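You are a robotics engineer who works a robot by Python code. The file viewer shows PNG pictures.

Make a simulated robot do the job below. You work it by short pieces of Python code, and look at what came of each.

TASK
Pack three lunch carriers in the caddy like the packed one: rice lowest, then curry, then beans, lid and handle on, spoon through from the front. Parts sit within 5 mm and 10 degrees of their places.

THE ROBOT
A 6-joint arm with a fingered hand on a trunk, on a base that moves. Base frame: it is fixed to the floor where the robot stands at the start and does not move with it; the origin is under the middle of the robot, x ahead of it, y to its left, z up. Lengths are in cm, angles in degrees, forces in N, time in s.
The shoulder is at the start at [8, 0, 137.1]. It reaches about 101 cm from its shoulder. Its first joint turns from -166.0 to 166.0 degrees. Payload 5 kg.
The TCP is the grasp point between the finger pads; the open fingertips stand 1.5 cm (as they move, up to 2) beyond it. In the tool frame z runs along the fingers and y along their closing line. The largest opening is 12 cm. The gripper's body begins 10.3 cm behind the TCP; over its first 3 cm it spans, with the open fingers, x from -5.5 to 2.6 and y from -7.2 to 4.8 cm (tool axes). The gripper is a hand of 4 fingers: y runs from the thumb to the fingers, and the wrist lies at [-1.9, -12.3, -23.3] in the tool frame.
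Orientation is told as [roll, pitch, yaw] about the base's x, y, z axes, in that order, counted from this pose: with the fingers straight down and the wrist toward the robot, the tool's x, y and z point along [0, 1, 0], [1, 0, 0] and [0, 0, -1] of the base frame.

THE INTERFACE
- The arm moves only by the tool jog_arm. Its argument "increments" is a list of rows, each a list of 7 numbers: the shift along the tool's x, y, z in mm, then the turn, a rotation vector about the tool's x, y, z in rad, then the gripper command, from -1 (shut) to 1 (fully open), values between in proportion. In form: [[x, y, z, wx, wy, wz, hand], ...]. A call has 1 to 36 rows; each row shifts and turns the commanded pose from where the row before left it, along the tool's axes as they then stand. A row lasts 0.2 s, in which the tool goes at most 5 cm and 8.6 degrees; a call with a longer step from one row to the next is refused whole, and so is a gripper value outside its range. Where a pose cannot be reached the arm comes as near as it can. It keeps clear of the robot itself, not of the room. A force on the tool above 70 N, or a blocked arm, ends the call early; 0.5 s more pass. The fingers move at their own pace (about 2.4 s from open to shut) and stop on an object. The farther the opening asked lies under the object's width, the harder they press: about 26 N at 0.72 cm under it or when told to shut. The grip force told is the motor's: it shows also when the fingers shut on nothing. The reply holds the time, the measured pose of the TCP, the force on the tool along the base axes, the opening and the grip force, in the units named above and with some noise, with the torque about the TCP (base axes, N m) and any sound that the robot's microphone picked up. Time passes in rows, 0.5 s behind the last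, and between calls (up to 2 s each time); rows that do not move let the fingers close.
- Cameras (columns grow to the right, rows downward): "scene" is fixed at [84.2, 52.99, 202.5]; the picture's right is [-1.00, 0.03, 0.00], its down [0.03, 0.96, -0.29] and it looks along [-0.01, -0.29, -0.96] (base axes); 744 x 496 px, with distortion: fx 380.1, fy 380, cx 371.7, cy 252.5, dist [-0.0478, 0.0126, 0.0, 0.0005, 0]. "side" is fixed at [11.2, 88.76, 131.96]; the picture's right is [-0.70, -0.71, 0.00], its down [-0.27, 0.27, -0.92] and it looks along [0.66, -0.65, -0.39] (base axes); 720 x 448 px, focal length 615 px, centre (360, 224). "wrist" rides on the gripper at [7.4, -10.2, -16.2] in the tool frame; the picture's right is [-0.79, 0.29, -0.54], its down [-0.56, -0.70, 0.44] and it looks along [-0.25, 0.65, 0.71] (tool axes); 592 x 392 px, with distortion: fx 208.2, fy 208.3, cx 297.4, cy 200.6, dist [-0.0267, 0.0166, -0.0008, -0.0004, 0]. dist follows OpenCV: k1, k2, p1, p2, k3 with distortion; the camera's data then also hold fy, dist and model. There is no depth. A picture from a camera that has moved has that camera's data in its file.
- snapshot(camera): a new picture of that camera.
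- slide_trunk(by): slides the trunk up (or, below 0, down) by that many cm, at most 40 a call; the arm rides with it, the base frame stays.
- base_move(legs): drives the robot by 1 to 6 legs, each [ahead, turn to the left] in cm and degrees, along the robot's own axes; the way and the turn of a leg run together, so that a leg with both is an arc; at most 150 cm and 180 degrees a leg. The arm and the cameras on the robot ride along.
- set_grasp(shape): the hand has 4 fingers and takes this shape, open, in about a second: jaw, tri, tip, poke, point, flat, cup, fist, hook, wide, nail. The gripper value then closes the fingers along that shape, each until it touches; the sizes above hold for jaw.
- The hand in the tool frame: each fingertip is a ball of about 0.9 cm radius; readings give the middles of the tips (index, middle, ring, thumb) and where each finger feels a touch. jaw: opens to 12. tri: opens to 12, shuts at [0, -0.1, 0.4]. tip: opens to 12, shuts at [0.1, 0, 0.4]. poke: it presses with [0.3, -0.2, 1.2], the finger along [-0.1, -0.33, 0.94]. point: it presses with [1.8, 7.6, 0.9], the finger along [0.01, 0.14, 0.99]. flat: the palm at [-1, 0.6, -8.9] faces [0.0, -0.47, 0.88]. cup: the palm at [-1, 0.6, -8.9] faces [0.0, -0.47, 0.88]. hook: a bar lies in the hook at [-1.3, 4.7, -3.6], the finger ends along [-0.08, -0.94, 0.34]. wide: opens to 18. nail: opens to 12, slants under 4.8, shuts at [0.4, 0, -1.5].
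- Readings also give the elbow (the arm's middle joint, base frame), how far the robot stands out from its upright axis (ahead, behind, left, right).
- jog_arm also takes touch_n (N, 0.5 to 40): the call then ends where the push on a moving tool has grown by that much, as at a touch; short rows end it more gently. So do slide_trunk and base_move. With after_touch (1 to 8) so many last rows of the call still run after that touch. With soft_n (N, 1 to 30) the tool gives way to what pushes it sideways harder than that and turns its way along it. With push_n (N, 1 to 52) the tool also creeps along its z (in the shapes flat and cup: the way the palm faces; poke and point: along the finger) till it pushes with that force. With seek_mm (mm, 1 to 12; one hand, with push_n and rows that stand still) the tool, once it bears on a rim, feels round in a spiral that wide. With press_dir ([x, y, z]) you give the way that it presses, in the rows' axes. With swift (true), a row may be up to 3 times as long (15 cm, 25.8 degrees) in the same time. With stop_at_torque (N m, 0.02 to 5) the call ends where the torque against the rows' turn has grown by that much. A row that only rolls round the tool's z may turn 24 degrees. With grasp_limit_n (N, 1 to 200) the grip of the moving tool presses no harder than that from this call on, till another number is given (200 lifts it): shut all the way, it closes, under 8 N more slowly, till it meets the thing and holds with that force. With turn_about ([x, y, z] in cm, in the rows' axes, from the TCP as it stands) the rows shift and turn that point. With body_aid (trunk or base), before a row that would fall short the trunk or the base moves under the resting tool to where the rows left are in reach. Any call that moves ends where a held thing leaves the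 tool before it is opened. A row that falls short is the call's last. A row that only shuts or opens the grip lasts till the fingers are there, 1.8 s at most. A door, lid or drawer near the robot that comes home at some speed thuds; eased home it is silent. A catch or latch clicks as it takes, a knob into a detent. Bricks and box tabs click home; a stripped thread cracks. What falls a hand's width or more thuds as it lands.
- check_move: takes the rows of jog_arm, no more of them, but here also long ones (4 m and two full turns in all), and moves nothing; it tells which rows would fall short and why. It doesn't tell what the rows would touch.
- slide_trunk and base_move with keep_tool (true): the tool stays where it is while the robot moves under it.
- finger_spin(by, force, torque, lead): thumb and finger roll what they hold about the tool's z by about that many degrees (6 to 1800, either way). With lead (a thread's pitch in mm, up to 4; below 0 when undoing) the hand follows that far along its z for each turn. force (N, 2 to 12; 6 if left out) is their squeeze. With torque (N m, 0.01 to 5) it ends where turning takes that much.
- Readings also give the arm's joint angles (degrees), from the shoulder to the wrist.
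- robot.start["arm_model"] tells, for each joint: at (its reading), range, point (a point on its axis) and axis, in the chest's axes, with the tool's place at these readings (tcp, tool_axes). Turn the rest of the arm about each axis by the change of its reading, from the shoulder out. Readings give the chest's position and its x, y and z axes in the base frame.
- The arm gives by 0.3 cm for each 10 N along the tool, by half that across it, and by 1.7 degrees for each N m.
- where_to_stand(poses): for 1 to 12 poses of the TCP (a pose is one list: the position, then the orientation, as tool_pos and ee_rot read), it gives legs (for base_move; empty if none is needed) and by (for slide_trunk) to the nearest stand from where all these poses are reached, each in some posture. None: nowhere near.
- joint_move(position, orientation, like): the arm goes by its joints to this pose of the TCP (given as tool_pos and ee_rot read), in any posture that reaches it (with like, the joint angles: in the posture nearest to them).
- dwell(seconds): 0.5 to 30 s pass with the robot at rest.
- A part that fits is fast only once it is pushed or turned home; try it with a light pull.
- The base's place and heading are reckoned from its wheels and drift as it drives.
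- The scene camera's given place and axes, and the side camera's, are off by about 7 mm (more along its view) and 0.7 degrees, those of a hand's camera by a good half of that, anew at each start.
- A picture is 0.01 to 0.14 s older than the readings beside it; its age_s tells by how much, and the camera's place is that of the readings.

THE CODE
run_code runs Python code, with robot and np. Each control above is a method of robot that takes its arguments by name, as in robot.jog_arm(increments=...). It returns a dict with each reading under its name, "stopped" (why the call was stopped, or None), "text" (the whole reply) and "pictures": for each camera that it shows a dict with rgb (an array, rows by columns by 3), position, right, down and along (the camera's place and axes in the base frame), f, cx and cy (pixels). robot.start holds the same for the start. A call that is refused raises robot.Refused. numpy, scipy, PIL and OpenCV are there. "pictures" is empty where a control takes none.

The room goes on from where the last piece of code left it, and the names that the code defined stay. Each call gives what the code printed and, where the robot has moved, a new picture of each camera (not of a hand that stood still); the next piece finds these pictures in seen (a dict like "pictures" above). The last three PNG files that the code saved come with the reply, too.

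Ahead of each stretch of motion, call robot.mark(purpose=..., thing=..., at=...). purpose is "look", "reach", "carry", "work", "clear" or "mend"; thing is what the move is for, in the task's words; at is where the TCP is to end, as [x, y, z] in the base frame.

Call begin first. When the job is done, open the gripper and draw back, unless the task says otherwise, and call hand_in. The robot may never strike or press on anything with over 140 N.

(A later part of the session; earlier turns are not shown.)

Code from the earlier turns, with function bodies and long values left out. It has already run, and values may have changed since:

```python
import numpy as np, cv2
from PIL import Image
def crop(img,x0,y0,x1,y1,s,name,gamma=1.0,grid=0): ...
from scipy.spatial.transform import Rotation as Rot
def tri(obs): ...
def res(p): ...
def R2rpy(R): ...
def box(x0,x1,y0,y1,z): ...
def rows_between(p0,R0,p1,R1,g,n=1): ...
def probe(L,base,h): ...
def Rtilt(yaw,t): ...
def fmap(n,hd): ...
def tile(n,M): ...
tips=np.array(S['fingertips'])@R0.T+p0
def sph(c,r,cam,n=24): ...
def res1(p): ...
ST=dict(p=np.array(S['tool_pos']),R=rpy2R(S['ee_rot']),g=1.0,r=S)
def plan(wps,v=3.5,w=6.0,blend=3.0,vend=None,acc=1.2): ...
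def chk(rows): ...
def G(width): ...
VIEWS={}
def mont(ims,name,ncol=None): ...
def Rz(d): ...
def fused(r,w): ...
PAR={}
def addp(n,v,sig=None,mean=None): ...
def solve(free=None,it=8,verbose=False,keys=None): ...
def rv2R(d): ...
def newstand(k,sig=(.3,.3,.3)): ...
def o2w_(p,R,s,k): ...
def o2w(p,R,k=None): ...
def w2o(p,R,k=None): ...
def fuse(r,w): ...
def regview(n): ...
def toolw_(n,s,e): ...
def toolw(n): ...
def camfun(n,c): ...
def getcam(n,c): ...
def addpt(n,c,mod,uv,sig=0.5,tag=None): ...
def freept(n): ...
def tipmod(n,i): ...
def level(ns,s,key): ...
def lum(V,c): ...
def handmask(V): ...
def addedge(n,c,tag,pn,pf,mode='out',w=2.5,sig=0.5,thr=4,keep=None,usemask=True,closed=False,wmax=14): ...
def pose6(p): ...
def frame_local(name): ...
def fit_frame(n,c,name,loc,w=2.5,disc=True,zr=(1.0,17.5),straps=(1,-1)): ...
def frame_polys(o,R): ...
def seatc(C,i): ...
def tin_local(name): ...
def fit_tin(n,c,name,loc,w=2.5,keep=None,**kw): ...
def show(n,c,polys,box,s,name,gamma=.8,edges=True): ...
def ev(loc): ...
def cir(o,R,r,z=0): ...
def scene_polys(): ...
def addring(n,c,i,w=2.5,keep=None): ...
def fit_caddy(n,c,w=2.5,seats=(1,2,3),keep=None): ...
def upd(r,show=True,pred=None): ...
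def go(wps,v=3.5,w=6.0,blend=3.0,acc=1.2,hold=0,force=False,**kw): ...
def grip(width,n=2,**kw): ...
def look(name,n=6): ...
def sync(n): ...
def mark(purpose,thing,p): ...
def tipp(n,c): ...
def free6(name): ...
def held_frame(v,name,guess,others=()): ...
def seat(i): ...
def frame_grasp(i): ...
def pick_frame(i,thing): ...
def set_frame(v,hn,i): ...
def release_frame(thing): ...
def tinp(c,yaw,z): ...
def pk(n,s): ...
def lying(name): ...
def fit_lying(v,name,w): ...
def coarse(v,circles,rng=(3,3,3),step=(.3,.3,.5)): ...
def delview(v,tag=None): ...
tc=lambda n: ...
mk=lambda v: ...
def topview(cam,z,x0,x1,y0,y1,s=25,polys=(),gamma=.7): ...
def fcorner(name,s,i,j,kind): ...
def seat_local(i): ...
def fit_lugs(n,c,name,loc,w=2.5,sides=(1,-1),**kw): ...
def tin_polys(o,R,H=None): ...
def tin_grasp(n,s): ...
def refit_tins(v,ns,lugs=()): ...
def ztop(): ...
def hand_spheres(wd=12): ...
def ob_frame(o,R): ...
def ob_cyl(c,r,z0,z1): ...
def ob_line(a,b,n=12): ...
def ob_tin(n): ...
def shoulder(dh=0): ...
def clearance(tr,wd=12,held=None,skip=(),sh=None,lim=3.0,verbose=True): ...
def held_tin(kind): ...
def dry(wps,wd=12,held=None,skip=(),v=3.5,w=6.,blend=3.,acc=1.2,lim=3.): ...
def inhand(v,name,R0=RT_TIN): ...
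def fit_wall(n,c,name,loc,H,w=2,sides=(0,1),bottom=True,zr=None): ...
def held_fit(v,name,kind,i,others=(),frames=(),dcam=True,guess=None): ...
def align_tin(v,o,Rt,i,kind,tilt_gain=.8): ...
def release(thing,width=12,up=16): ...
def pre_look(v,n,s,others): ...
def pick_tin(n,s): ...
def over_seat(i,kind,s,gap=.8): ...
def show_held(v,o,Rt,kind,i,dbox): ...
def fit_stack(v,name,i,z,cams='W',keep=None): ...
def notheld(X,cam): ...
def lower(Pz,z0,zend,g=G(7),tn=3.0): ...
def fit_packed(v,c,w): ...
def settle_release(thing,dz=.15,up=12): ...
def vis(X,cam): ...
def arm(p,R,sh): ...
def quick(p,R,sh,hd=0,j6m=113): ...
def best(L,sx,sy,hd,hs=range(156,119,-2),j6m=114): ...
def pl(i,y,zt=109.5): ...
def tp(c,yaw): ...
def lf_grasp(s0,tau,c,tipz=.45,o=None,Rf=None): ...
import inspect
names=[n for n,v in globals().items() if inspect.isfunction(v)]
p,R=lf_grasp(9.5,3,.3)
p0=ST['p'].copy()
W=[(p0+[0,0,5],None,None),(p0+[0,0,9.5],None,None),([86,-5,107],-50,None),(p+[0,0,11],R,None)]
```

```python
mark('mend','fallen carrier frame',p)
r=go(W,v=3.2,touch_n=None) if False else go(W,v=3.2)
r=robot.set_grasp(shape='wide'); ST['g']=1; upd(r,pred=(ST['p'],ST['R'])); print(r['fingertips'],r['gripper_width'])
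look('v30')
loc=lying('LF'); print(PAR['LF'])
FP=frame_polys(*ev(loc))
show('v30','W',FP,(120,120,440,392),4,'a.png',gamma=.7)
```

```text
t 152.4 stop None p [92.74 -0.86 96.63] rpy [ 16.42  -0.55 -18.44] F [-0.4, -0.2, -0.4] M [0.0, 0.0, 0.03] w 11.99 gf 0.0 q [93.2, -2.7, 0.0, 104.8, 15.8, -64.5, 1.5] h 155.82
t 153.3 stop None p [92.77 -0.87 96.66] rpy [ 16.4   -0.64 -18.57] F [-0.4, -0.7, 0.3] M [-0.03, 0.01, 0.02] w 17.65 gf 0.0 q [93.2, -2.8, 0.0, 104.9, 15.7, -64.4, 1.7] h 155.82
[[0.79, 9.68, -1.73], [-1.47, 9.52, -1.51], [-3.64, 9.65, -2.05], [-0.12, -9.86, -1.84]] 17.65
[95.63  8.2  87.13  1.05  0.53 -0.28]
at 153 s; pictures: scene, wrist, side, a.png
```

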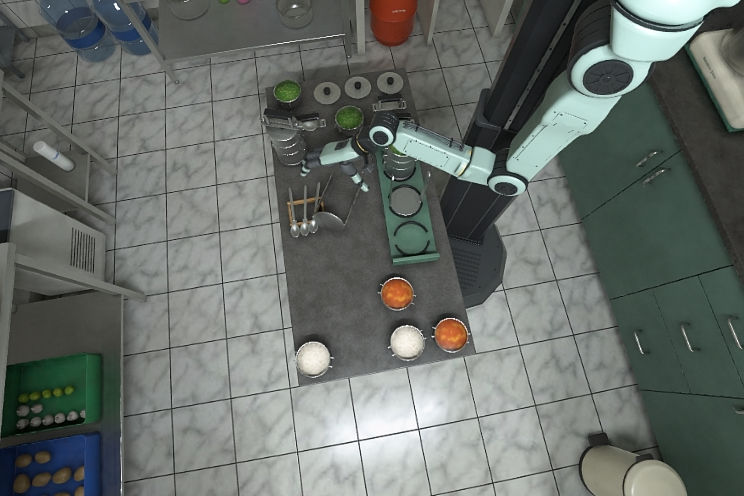

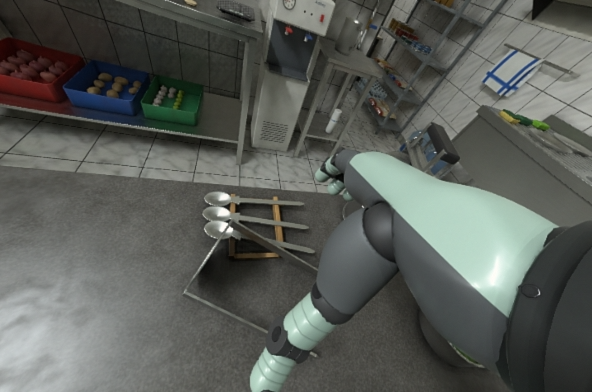

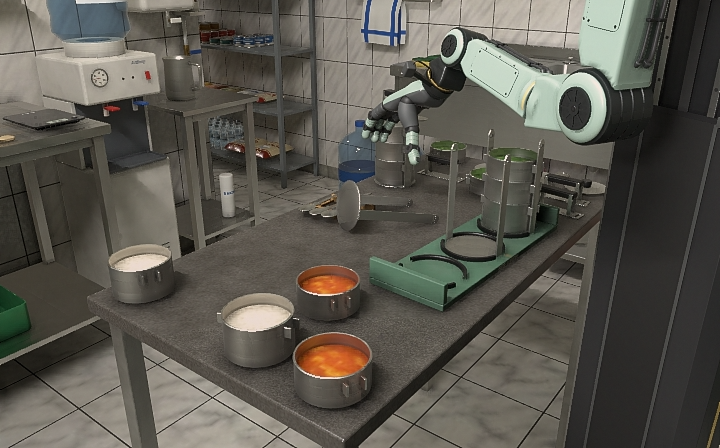

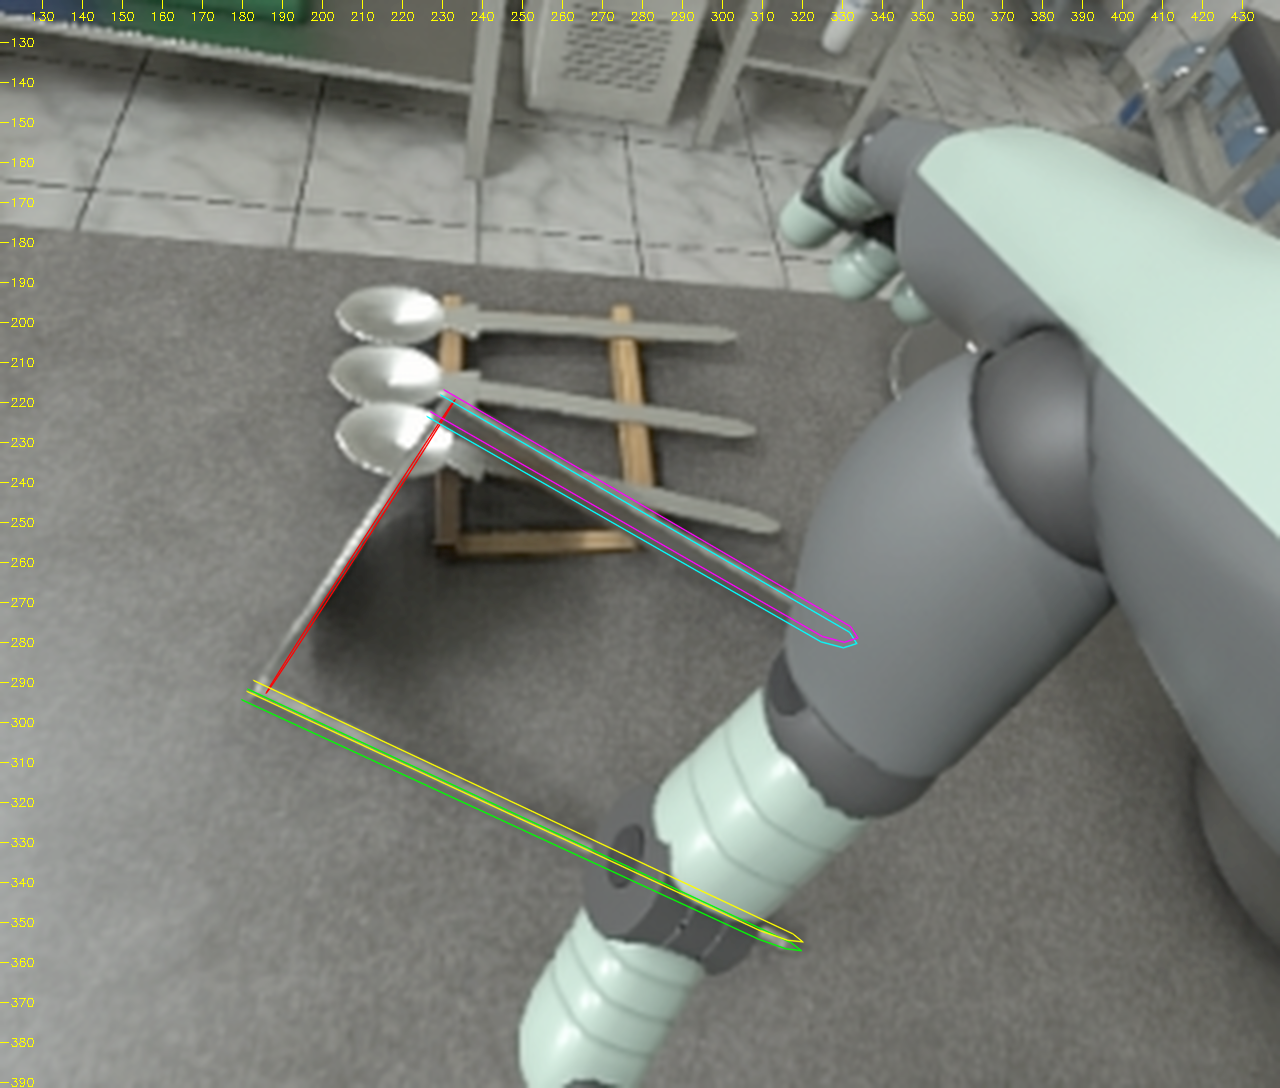

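```python
Gw=lambda w:float(np.clip(w/9-1,-1,1))
for w in (2.5,1.5):
    fit_lying('v30','LF',w); solve(['LF','n_v30','st2'],it=3)
print(PAR['LF'],PAR['n_v30'],PAR['st2']); sync('v30')
oL,RL=ev(lying('LF')); print(oL,RL)
p,R=lf_grasp(9.5,3,.3)
W=[(p+[0,0,4.5],R,Gw(13))]
dry(W,13)
r=go(W,v=1.6,hold=2); print(r['fingertips'],r['gripper_width'])
look('v31')
FP=frame_polys(oL,RL)
show('v31','W',FP+tipp('v31','W'),(120,120,440,392),4,'a.png',gamma=.7)
```

```text
[95.64  8.2  87.12  1.08  0.55 -0.28] [ 0.05 -0.01  0.04 -0.02 -0.04  0.02] [0.07 0.2  1.63]
[95.64  8.2  87.12] [[ 0.95 -0.08 -0.3 ]
 [-0.32 -0.22 -0.92]
 [ 0.01  0.97 -0.23]]
rows 5 j6 max 63 (row 0) reach max 56.9 al min 3 | {}
   every row is in reach
t 155.4 stop None p [92.56 -0.55 89.92] rpy [ 16.68  -0.29 -18.15] F [-0.5, 0.4, -0.2] M [0.02, 0.01, 0.01] w 13.06 gf 0.1 q [93.2, -2.9, 0.0, 93.7, 18.2, -54.2, -2.5] h 155.82
    mean force: [-0.01, 0.06, 0.04]
[[0.79, 6.91, 0.18], [-1.44, 7.24, 0.2], [-3.55, 7.54, -0.29], [-0.01, -6.96, 0.04]] 13.06
at 155 s; pictures: scene, wrist, side, a.png
```

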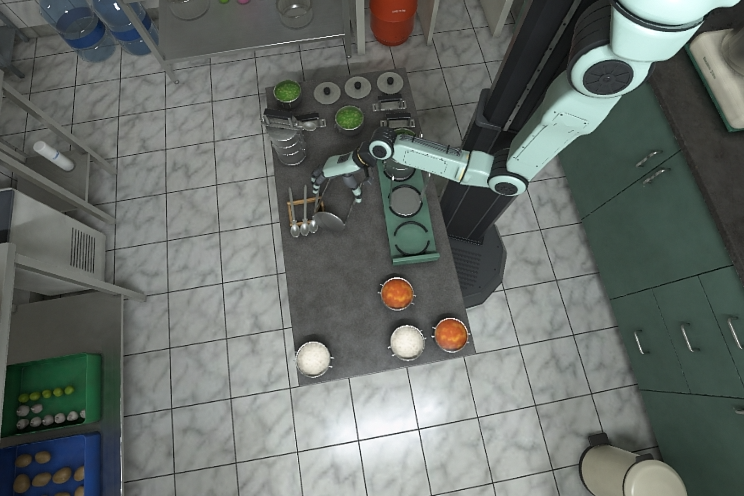

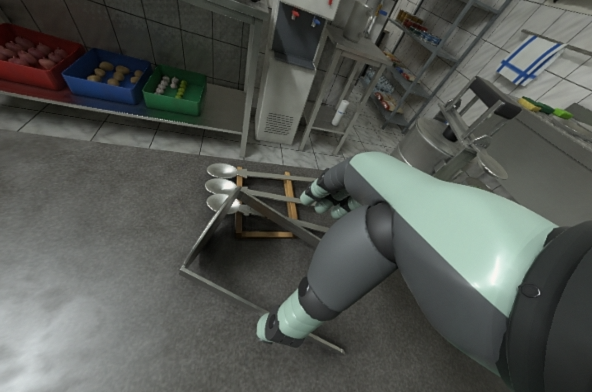

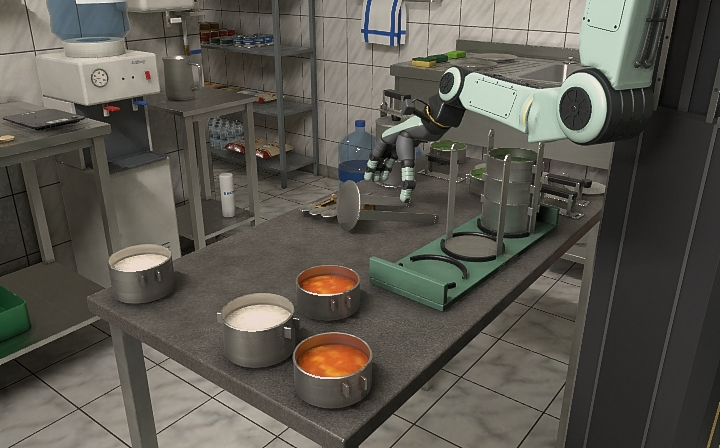

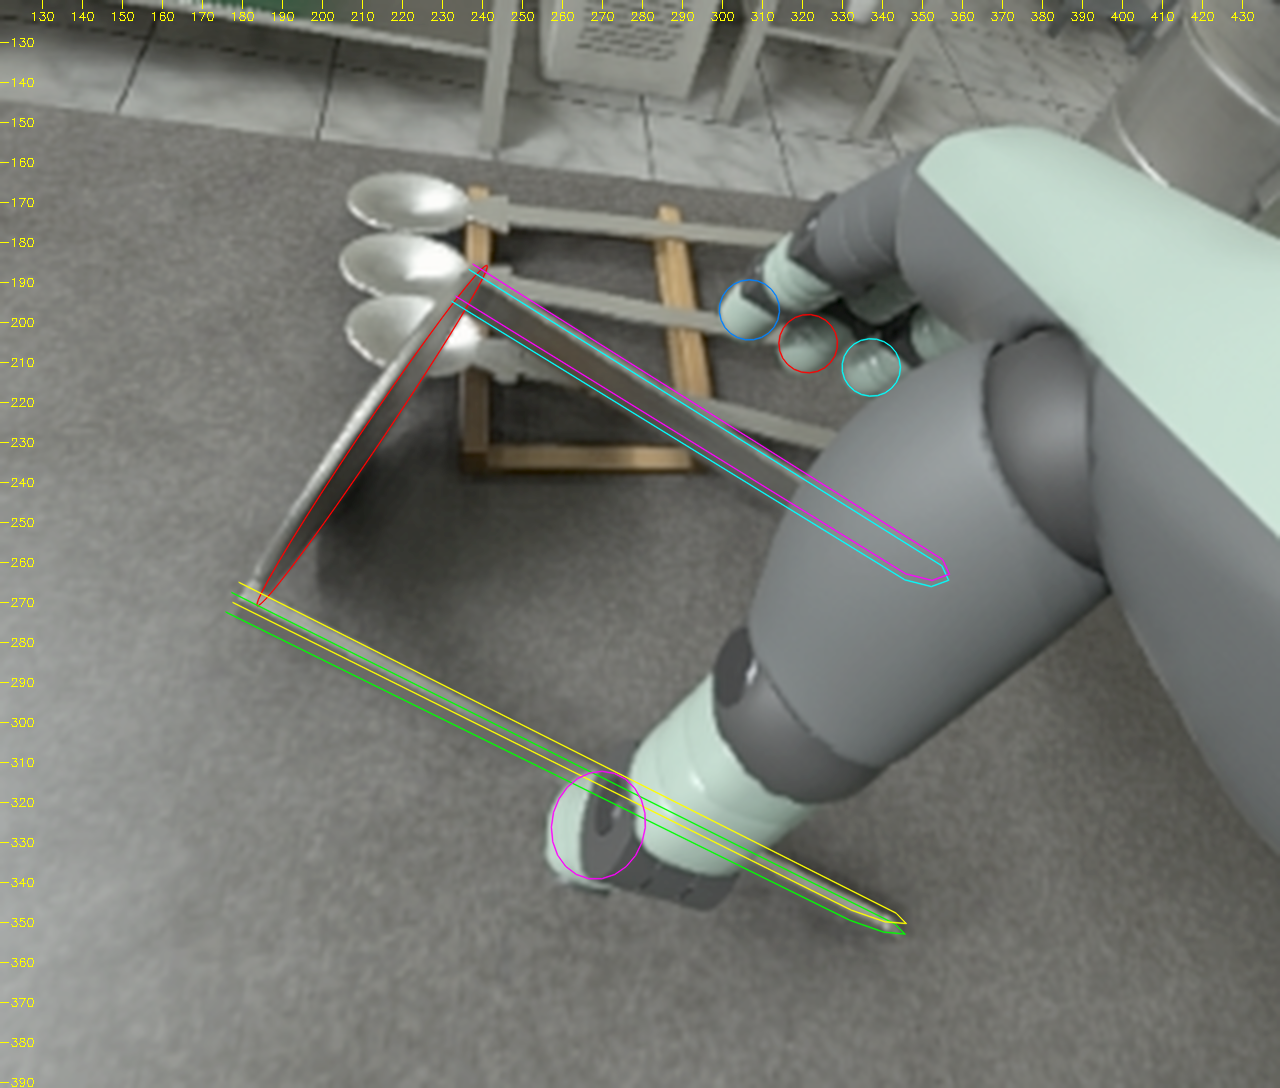

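```python
for w in (2.5,1.5):
    fit_lying('v31','LF',w); solve(['LF','n_v30','n_v31','st2'],it=3)
print(PAR['LF'],PAR['n_v31'],PAR['st2']); sync('v31'); oL,RL=ev(lying('LF'))
c30,c31=getcam('v30','W'),getcam('v31','W')
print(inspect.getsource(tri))
for nm,a,b in [('sp1 neck near',(239.5,239),(250,215)),('sp2 neck far',(239,212.3),(247,186)),('sp3 neck far',(239,195.3),(246.5,169)),('sp3 neck near',(239,204),(246.5,177.7)),('sp1 bowl tip',(203.3,229),(205.8,202.5)),('sp2 bowl tip',(202,213.3),(204.3,185.7)),('sp3 bowl tip',(203.3,198),(206,169.7))]:
    print(nm,tri([c30,c31],[a,b]) , c30.onz(a,84.0))
for nm,a in [('sp1 tip',(314,251)),('sp2 tip',(308,227)),('sp3 tip',(303.5,203)),('sp1 at rail',(280,243.5))]:
    print(nm,c30.onz(a,84.0),c30.onz(a,83.7))
tips=np.array(ST['r']['fingertips'])
for s0,tau,c in [(9.5,3,.3),(9.5,5,.4),(8.5,5,.4),(8,5,.4),(10.5,5,.4)]:
    p,R=lf_grasp(s0,tau,c,tipz=.25); T=p+tips@R.T; print(s0,tau,c,'\n',np.c_[T,(T-oL)@RL])
crop(VIEWS['v31']['D'].img,290,110,450,240,8,'b.png',gamma=.7,grid=10);
```

```text
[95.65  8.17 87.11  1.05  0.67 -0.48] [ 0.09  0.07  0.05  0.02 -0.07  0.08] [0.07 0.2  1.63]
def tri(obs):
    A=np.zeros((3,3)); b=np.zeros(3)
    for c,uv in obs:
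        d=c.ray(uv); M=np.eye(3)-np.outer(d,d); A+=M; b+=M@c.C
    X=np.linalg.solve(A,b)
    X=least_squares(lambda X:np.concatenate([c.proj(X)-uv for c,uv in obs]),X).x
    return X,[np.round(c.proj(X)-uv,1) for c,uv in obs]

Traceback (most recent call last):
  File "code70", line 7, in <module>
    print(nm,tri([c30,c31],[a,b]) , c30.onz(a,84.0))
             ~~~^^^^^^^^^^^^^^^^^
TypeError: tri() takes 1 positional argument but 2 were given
at 155 s; pictures: none, as the robot has not moved
```

```python
for nm,a,b in [('sp1 neck near',(239.5,239),(250,215)),('sp2 neck far',(239,212.3),(247,186)),('sp3 neck far',(239,195.3),(246.5,169)),('sp3 neck near',(239,204),(246.5,177.7)),('sp1 bowl tip',(203.3,229),(205.8,202.5)),('sp2 bowl tip',(202,213.3),(204.3,185.7)),('sp3 bowl tip',(203.3,198),(206,169.7))]:
    print(nm,tri([(c30,np.array(a)),(c31,np.array(b))]) , c30.onz(a,84.0))
for nm,a in [('sp1 tip',(314,251)),('sp2 tip',(308,227)),('sp3 tip',(303.5,203)),('sp1 at rail',(280,243.5))]:
    print(nm,c30.onz(a,84.0),c30.onz(a,83.7))
tips=np.array(ST['r']['fingertips'])
for s0,tau,c in [(9.5,3,.3),(9.5,5,.4),(8.5,5,.4),(8,5,.4),(10.5,5,.4)]:
    p,R=lf_grasp(s0,tau,c,tipz=.25); T=p+tips@R.T; print(s0,tau,c,'\n',np.c_[T,(T-oL)@RL])
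crop(VIEWS['v31']['D'].img,290,110,450,240,8,'b.png',gamma=.7,grid=10);
```

```text
sp1 neck near (array([99.44,  4.3 , 84.39]), [array([0.8, 0.2]), array([-0.7, -0.2])]) [99.67  4.43 84.  ]
sp2 neck far (array([104.54,   5.27,  84.19]), [array([-0.1, -0. ]), array([0.1, 0. ])]) [104.66   5.24  84.  ]
sp3 neck far (array([108.86,   5.84,  83.34]), [array([-0.2, -0. ]), array([0.2, 0. ])]) [108.34   5.79  84.  ]
sp3 neck near (array([106.64,   5.56,  83.68]), [array([-0.3, -0.1]), array([0.2, 0. ])]) [106.41   5.5   84.  ]
sp1 bowl tip (array([100.7 ,  10.11,  83.81]), [array([-0.2,  0. ]), array([ 0.2, -0. ])]) [100.6   10.06  84.  ]
sp2 bowl tip (array([103.56,  11.02,  83.71]), [array([-0.2,  0. ]), array([ 0.2, -0. ])]) [103.38  10.93  84.  ]
sp3 bowl tip (array([106.7 ,  11.58,  83.64]), [array([-0.2,  0. ]), array([ 0.2, -0. ])]) [106.45  11.47  84.  ]
sp1 tip [99.11 -8.14 84.  ] [99.25 -8.26 83.7 ]
sp2 tip [103.74  -7.3   84.  ] [103.94  -7.42  83.7 ]
sp3 tip [109.18  -6.66  84.  ] [109.42  -6.77  83.7 ]
sp1 at rail [99.74 -2.14 84.  ] [99.9  -2.21 83.7 ]
9.5 3 0.3 
 [[99.48 -2.16 85.52  6.91  0.41  8.71]
 [99.12 -4.29 84.87  7.24  0.27 10.94]
 [98.71 -6.43 84.74  7.54  0.65 13.07]
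 [86.08  1.5  85.35 -6.96  0.51  9.52]]
9.5 5 0.4 
 [[99.47 -2.19 85.64  6.91  0.54  8.72]
 [99.11 -4.29 84.91  7.24  0.32 10.94]
 [98.71 -6.43 84.71  7.54  0.63 13.08]
 [86.07  1.47 85.44 -6.96  0.61  9.53]]
8.5 5 0.4 
 [[99.78 -1.27 85.87  6.91  0.54  7.72]
 [99.42 -3.37 85.15  7.24  0.32  9.94]
 [99.02 -5.51 84.95  7.54  0.63 12.08]
 [86.38  2.39 85.68 -6.96  0.61  8.53]]
8 5 0.4 
 [[99.93 -0.81 85.99  6.91  0.54  7.22]
 [99.58 -2.91 85.26  7.24  0.32  9.44]
 [99.18 -5.05 85.06  7.54  0.63 11.58]
 [86.53  2.85 85.79 -6.96  0.61  8.03]]
10.5 5 0.4 
 [[99.16 -3.11 85.41  6.91  0.54  9.72]
 [98.81 -5.22 84.68  7.24  0.32 11.94]
 [98.4  -7.36 84.48  7.54  0.63 14.08]
 [85.76  0.55 85.21 -6.96  0.61 10.53]]
at 155 s; pictures: b.png
```

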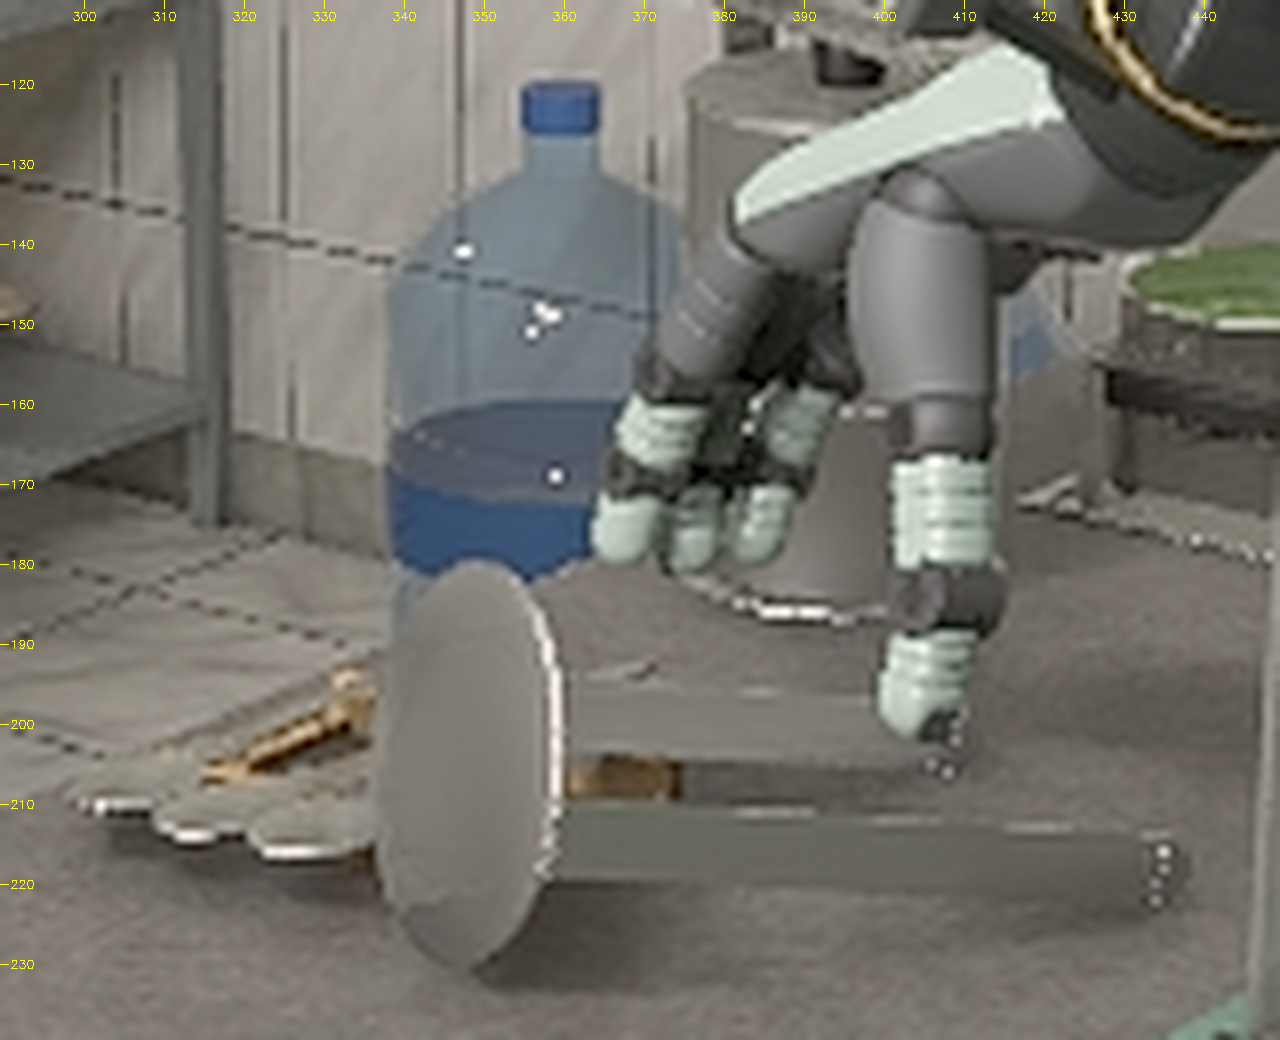

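```python
S0,TAU,CC=8.6,5,.35
p,R=lf_grasp(S0,TAU,CC,tipz=.28)
Hf=(R.T@(oL-p),R.T@RL)   # frame in tool
def tool_for(o,Rf,Hf=Hf): Rt=Rf@Hf[1].T; return o-Rt@Hf[0],Rt
HP=ob_frame(*Hf)
s3=np.r_[seat(3)[:2],83.1]; R3=Rz(5.03)
pe,Re=tool_for(s3,R3); print(pe,R2rpy(Re))
def slerp(Ra,Rb,t): return Rot.from_rotvec(Rot.from_matrix(Rb@Ra.T).as_rotvec()*t).as_matrix()@Ra
sv=dict(ST)
ST['p'],ST['R']=p,R
W=[(p+[0,0,3],R,None),(p+[-1,2,7],slerp(R,Re,.1),None),([87,11,97],slerp(R,Re,.6),None),([80,15,97.5],slerp(R,Re,.95),None),(pe+[0,0,4.5],Re,None),(pe+[0,0,2.2],Re,None)]
tr=None
rows,tr=plan(W,2.5,5,2.5,acc=.6); clearance(tr,11,HP,('LF',),lim=3.5)
clearance([(pe,Re)],11,None,('LF',),lim=4); clearance([(pe,Re)],15,None,('LF',),lim=4)
for a,b in tr[::2]: print(a,R2rpy(b),round(arm(a,b,shoulder()[0])[3]),quick(a,b,shoulder()[0],shoulder()[1],j6m=130))
ST.update(sv)
rows2,_=plan([(p,R,None)]+W+[(pe,Re,None)],3.5,7,2); print(len(rows2),robot.check_move(increments=rows2[:36])['text'])
```

```text
[68.83 13.99 91.72] [-85.     0.     5.03]
rows 31 j6 max 114 (row 28) reach max 65.2 al min -2 | {('wrist', 'G1'): (2.6, 0), ('flange', 'G2'): (3.3, 0), ('wrist', 'G2'): (3.1, 0), ('fore', 'G2'): (2.0, 0), ('tip', 'spoons'): (0.3, 0), ('fing', 'spoons'): (1.8, 0), ('held', 'spoons'): (0.6, 0), ('tip', 'table'): (2.2, 0), ('held', 'table'): (0.3, 0), ('held', 'walls'): (1.9, 30)}
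rows 1 j6 max 112 (row 0) reach max 67.2 al min 2 | {('fing', 'walls'): (2.9, 0), ('thumb', 'walls'): (3.3, 0), ('palm', 'walls'): (3.7, 0), ('cam', 'table'): (1.3, 0)}
rows 1 j6 max 112 (row 0) reach max 67.2 al min 2 | {('fing', 'walls'): (2.9, 0), ('thumb', 'walls'): (3.3, 0), ('palm', 'walls'): (3.7, 0), ('cam', 'table'): (1.3, 0)}
[92.94  0.08 86.08] [ 18.46  -0.31 -18.58] 47 (np.float64(47.432224146130295), np.float64(3.7134189263156885), np.float64(60.2712129569081), np.float64(115.00735760295137))
[92.82  0.32 88.55] [ 17.25  -0.55 -18.37] 51 (np.float64(51.12534411260981), np.float64(2.6618890012998047), np.float64(58.0433402567815), np.float64(114.96562025352269))
[92.02  1.9  92.13] [  9.06  -2.11 -16.86] 56 (np.float64(55.866573723352495), np.float64(0.020982648708465862), np.float64(53.75584581055776), np.float64(114.92149298973766))
[91.09  3.61 93.45] [ -0.61  -3.63 -14.82] 58 (np.float64(58.44205009722768), np.float64(-1.644755519822406), np.float64(51.776542215564504), np.float64(114.93834044892208))
[90.16  5.29 94.25] [-10.33  -4.79 -12.55] 62 (np.float64(61.988926559247176), np.float64(-2.342170308916106), np.float64(51.08284710125278), np.float64(114.9556573919136))
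[89.23  6.97 95.06] [-20.12  -5.54 -10.11] 67 (np.float64(67.03310098490113), np.float64(-2.115792182253942), np.float64(51.26832440770675), np.float64(114.94937256589333))
[88.31  8.64 95.87] [-29.93  -5.88  -7.57] 73 (np.float64(72.87756584274523), np.float64(-1.0875913855188046), np.float64(52.25387319664862), np.float64(114.92885826558184))
[87.37 10.32 96.67] [-39.75  -5.77  -5.02] 79 (np.float64(78.81786306340511), np.float64(0.5480703109218272), np.float64(53.90176794101112), np.float64(114.9233613664423))
[85.88 11.64 97.08] [-49.56  -5.24  -2.52] 84 (np.float64(84.16487593552323), np.float64(1.7208468563763581), np.float64(55.92930962117497), np.float64(114.93993547493042))
[84.   12.71 97.21] [-59.31  -4.29  -0.15] 89 (np.float64(89.22958265730996), np.float64(2.6435849945671457), np.float64(58.23611676166878), np.float64(114.9650155431634))
[82.13 13.79 97.35] [-69.01  -2.96   2.02] 94 (np.float64(94.13341080210552), np.float64(3.8854722479440675), np.float64(60.77026468237028), np.float64(115.01549577760039))
[79.79 14.79 97.42] [-78.65  -1.28   3.93] 99 (np.float64(99.2663489120784), np.float64(4.9365929542045155), np.float64(63.262562808032634), np.float64(115.07320163415832))
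[74.88 14.54 96.92] [-82.24  -0.57   4.57] 106 (np.float64(105.88519201484388), np.float64(1.8573341694998353), np.float64(63.21668753786904), np.float64(114.942977173235))
[70.7  14.16 96.39] [-84.15  -0.18   4.89] 112 (np.float64(111.94362772449273), np.float64(-0.46538501872373944), np.float64(63.15964975938527), np.float64(114.92283937978706))
[68.83 13.99 94.88] [-85.     0.     5.03] 114 (np.float64(114.25867299997513), np.float64(-0.3697202576160449), np.float64(64.3627918363976), np.float64(114.92234173260707))
[68.83 13.99 93.92] [-85.     0.     5.03] 114 (np.float64(113.77319596563433), np.float64(0.3673258720795204), np.float64(65.20629749005887), np.float64(114.92233073956274))
24 every row is in reach
fingertips at the last pose, as now bent (base frame): [[76.1, 13.1, 91.0], [76.3, 12.9, 93.2], [76.6, 13.2, 95.3], [62.1, 12.3, 91.8]]
at 155 s; pictures: scene, wrist, side
```

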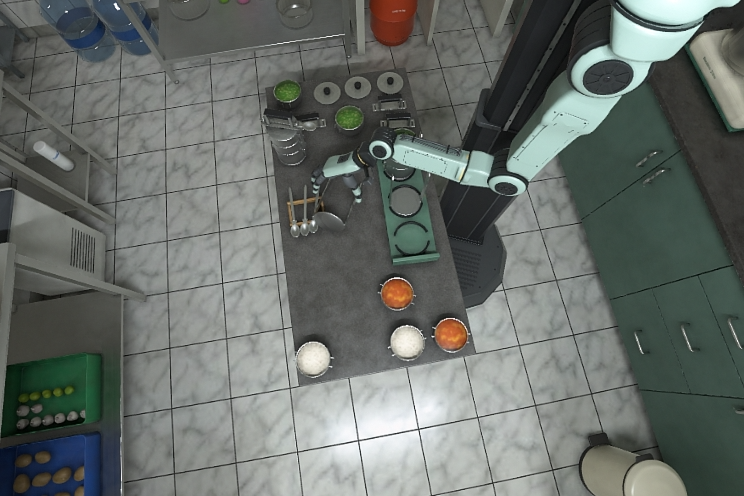

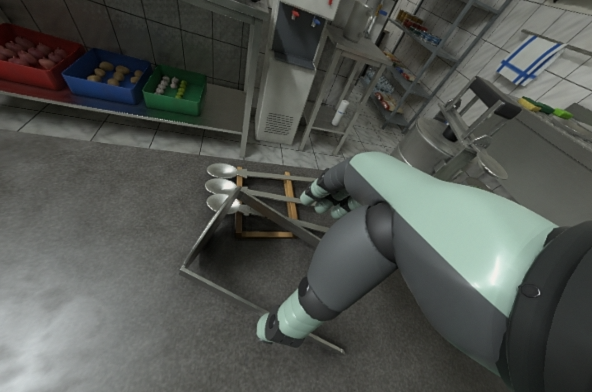

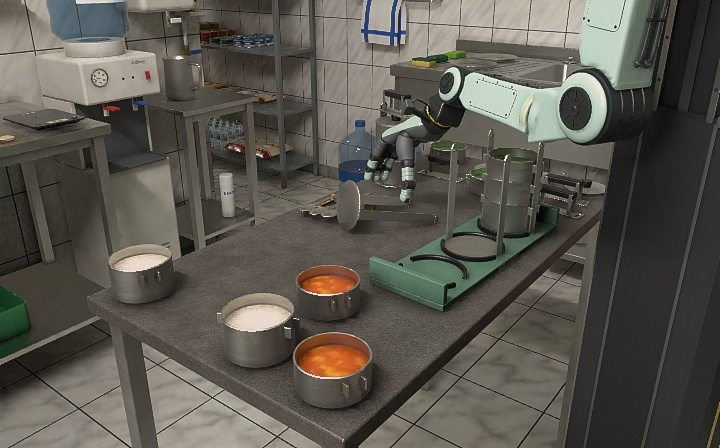

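```python
r=go([(p+[0,0,2.5],R,Gw(13.1)),(p,R,Gw(13.1))],v=.8,blend=.5,touch_n=2.0)
print(r['fingertips'])
if r['stopped'] is None:
    g=Gw(8); r=robot.jog_arm(increments=[[0,0,0,0,0,0,g]]*3,grasp_limit_n=20); ST['g']=g; upd(r,pred=(ST['p'],ST['R'])); print(r['fingertips'])
look('v32')
show('v32','W',frame_polys(oL,RL)+tipp('v32','W'),(120,120,440,392),4,'a.png',gamma=.7)
show('v32','D',frame_polys(oL,RL)+tipp('v32','D'),(290,110,450,240),8,'b.png',gamma=.7);
```

```text
t 157.7 stop None p [92.92 -0.02 85.7 ] rpy [ 18.43  -0.25 -18.52] F [0.1, 0.4, 1.4] M [-0.03, -0.05, 0.02] w 13.0 gf 0.2 q [93.3, -1.6, 0.0, 84.7, 22.0, -47.1, -5.8] h 155.82
    touch: [-, -, [-3.96, 8.07, 0.52], -]
[[0.8, 7.38, 0.1], [-1.39, 7.43, 0.22], [-3.55, 7.54, -0.29], [-0.04, -7.51, 0.05]]
t 159.2 stop None p [92.91 -0.08 85.65] rpy [ 18.31  -0.24 -18.53] F [-1.0, -0.3, -0.1] M [-0.07, -0.02, -0.01] w 10.35 gf 20.1 q [93.2, -1.6, 0.0, 84.7, 21.7, -47.0, -5.6] h 155.82
    mean force: [-0.06, 0.0, 0.49] | touch: [[0.81, 5.52, 0.08], [-1.39, 5.37, 0.46], [-3.62, 5.56, 0.13], [0.1, -5.64, -0.37]]
[[0.8, 6.17, 0.44], [-1.4, 6.02, 0.45], [-3.58, 6.03, 0.01], [0.08, -6.33, 0.3]]
at 159 s; pictures: scene, wrist, side, a.png, b.png
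```

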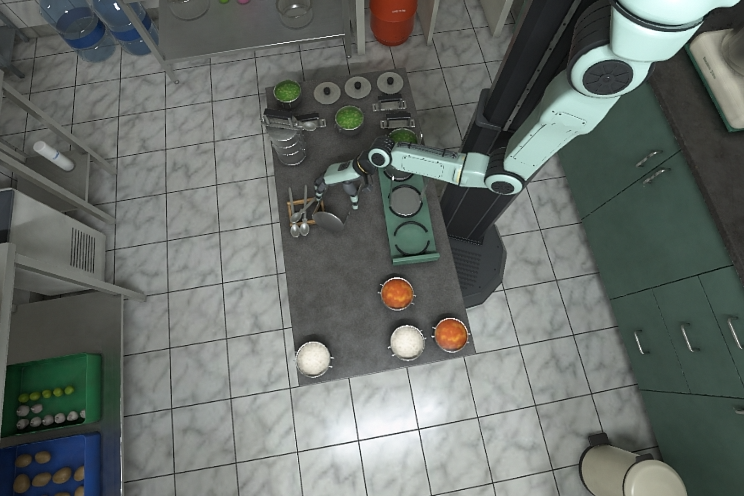

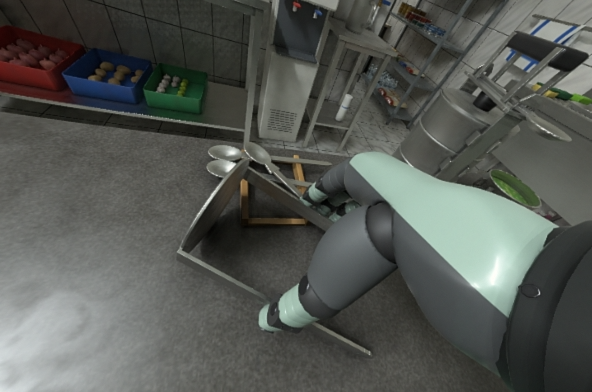

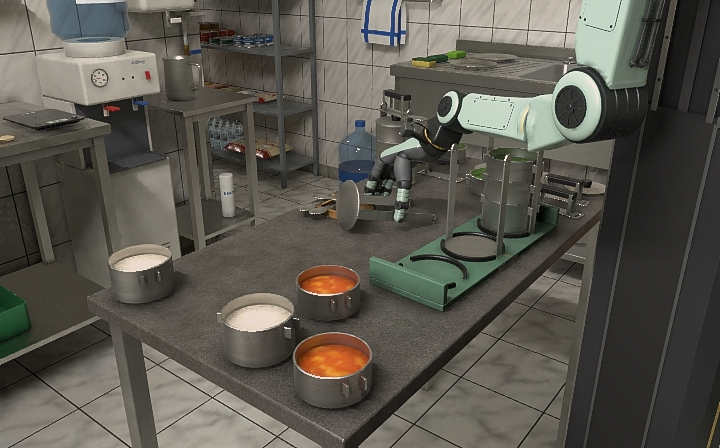

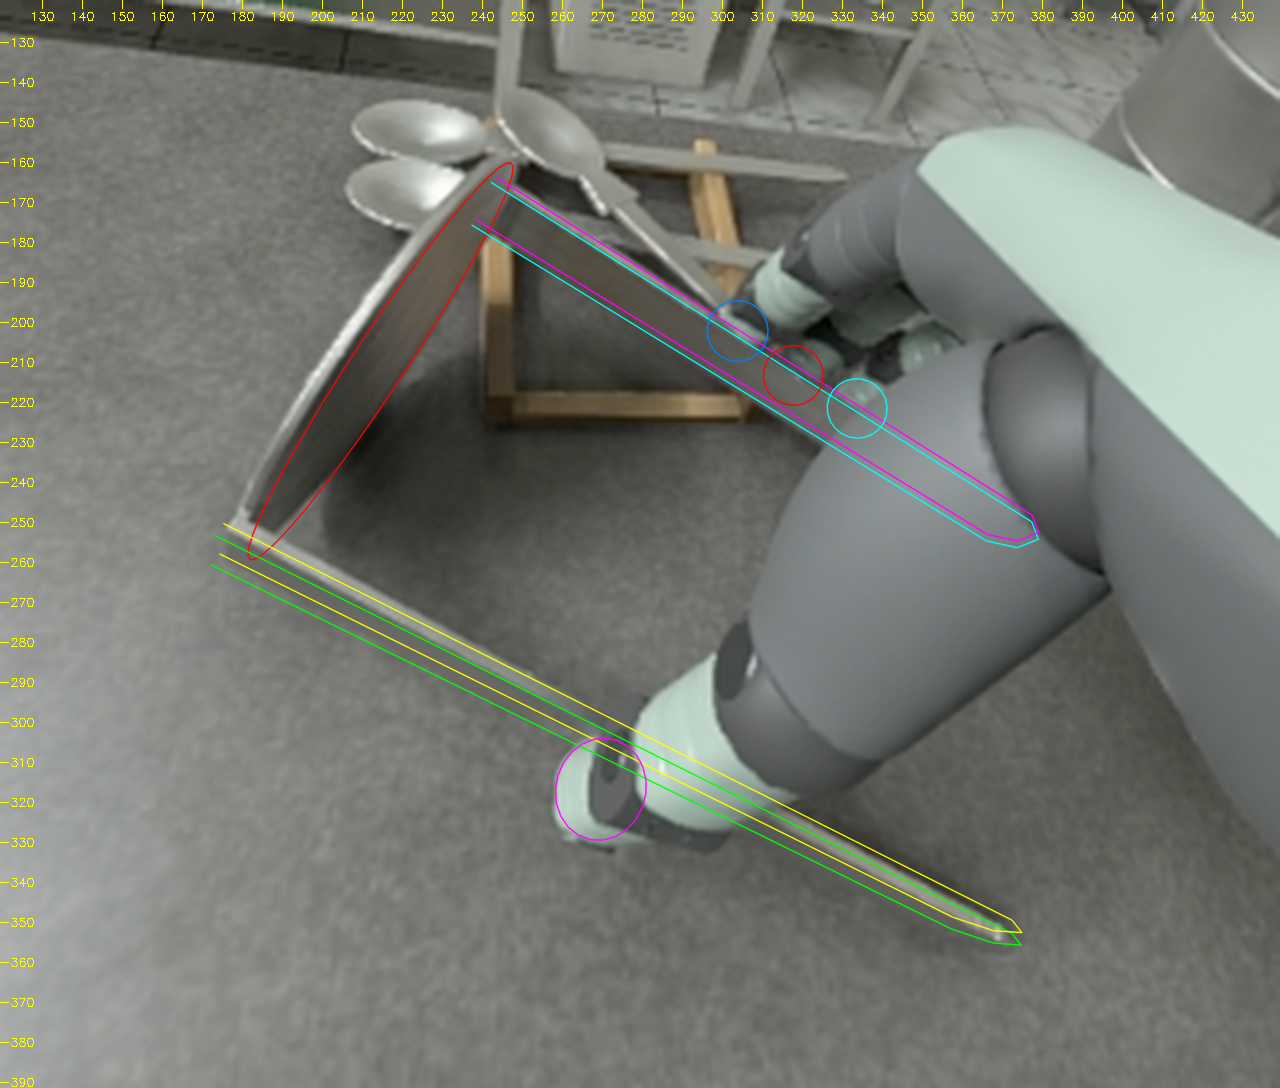

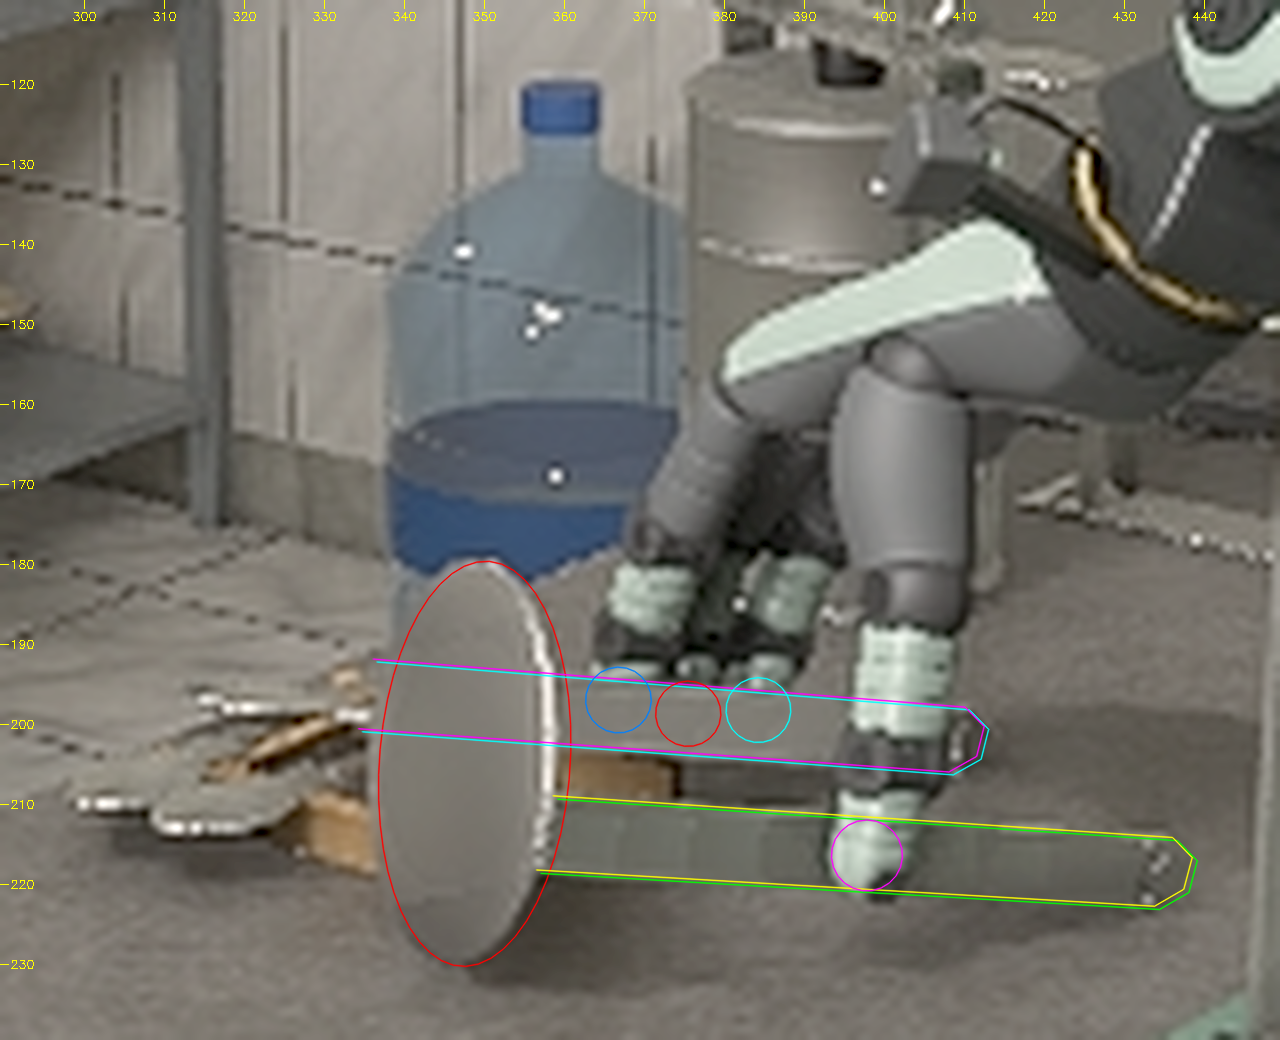

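```python
a=crop(VIEWS['v32']['S'].img,275,165,365,245,12,'a.png',gamma=.7,grid=10)
a=crop(VIEWS['v32']['W'].img,195,130,365,240,7,'b.png',gamma=.7,grid=10)
a=crop(VIEWS['v31']['S'].img,275,165,365,245,12,'c.png',gamma=.7,grid=10)
```

```text
at 159 s; pictures: a.png, b.png, c.png
```

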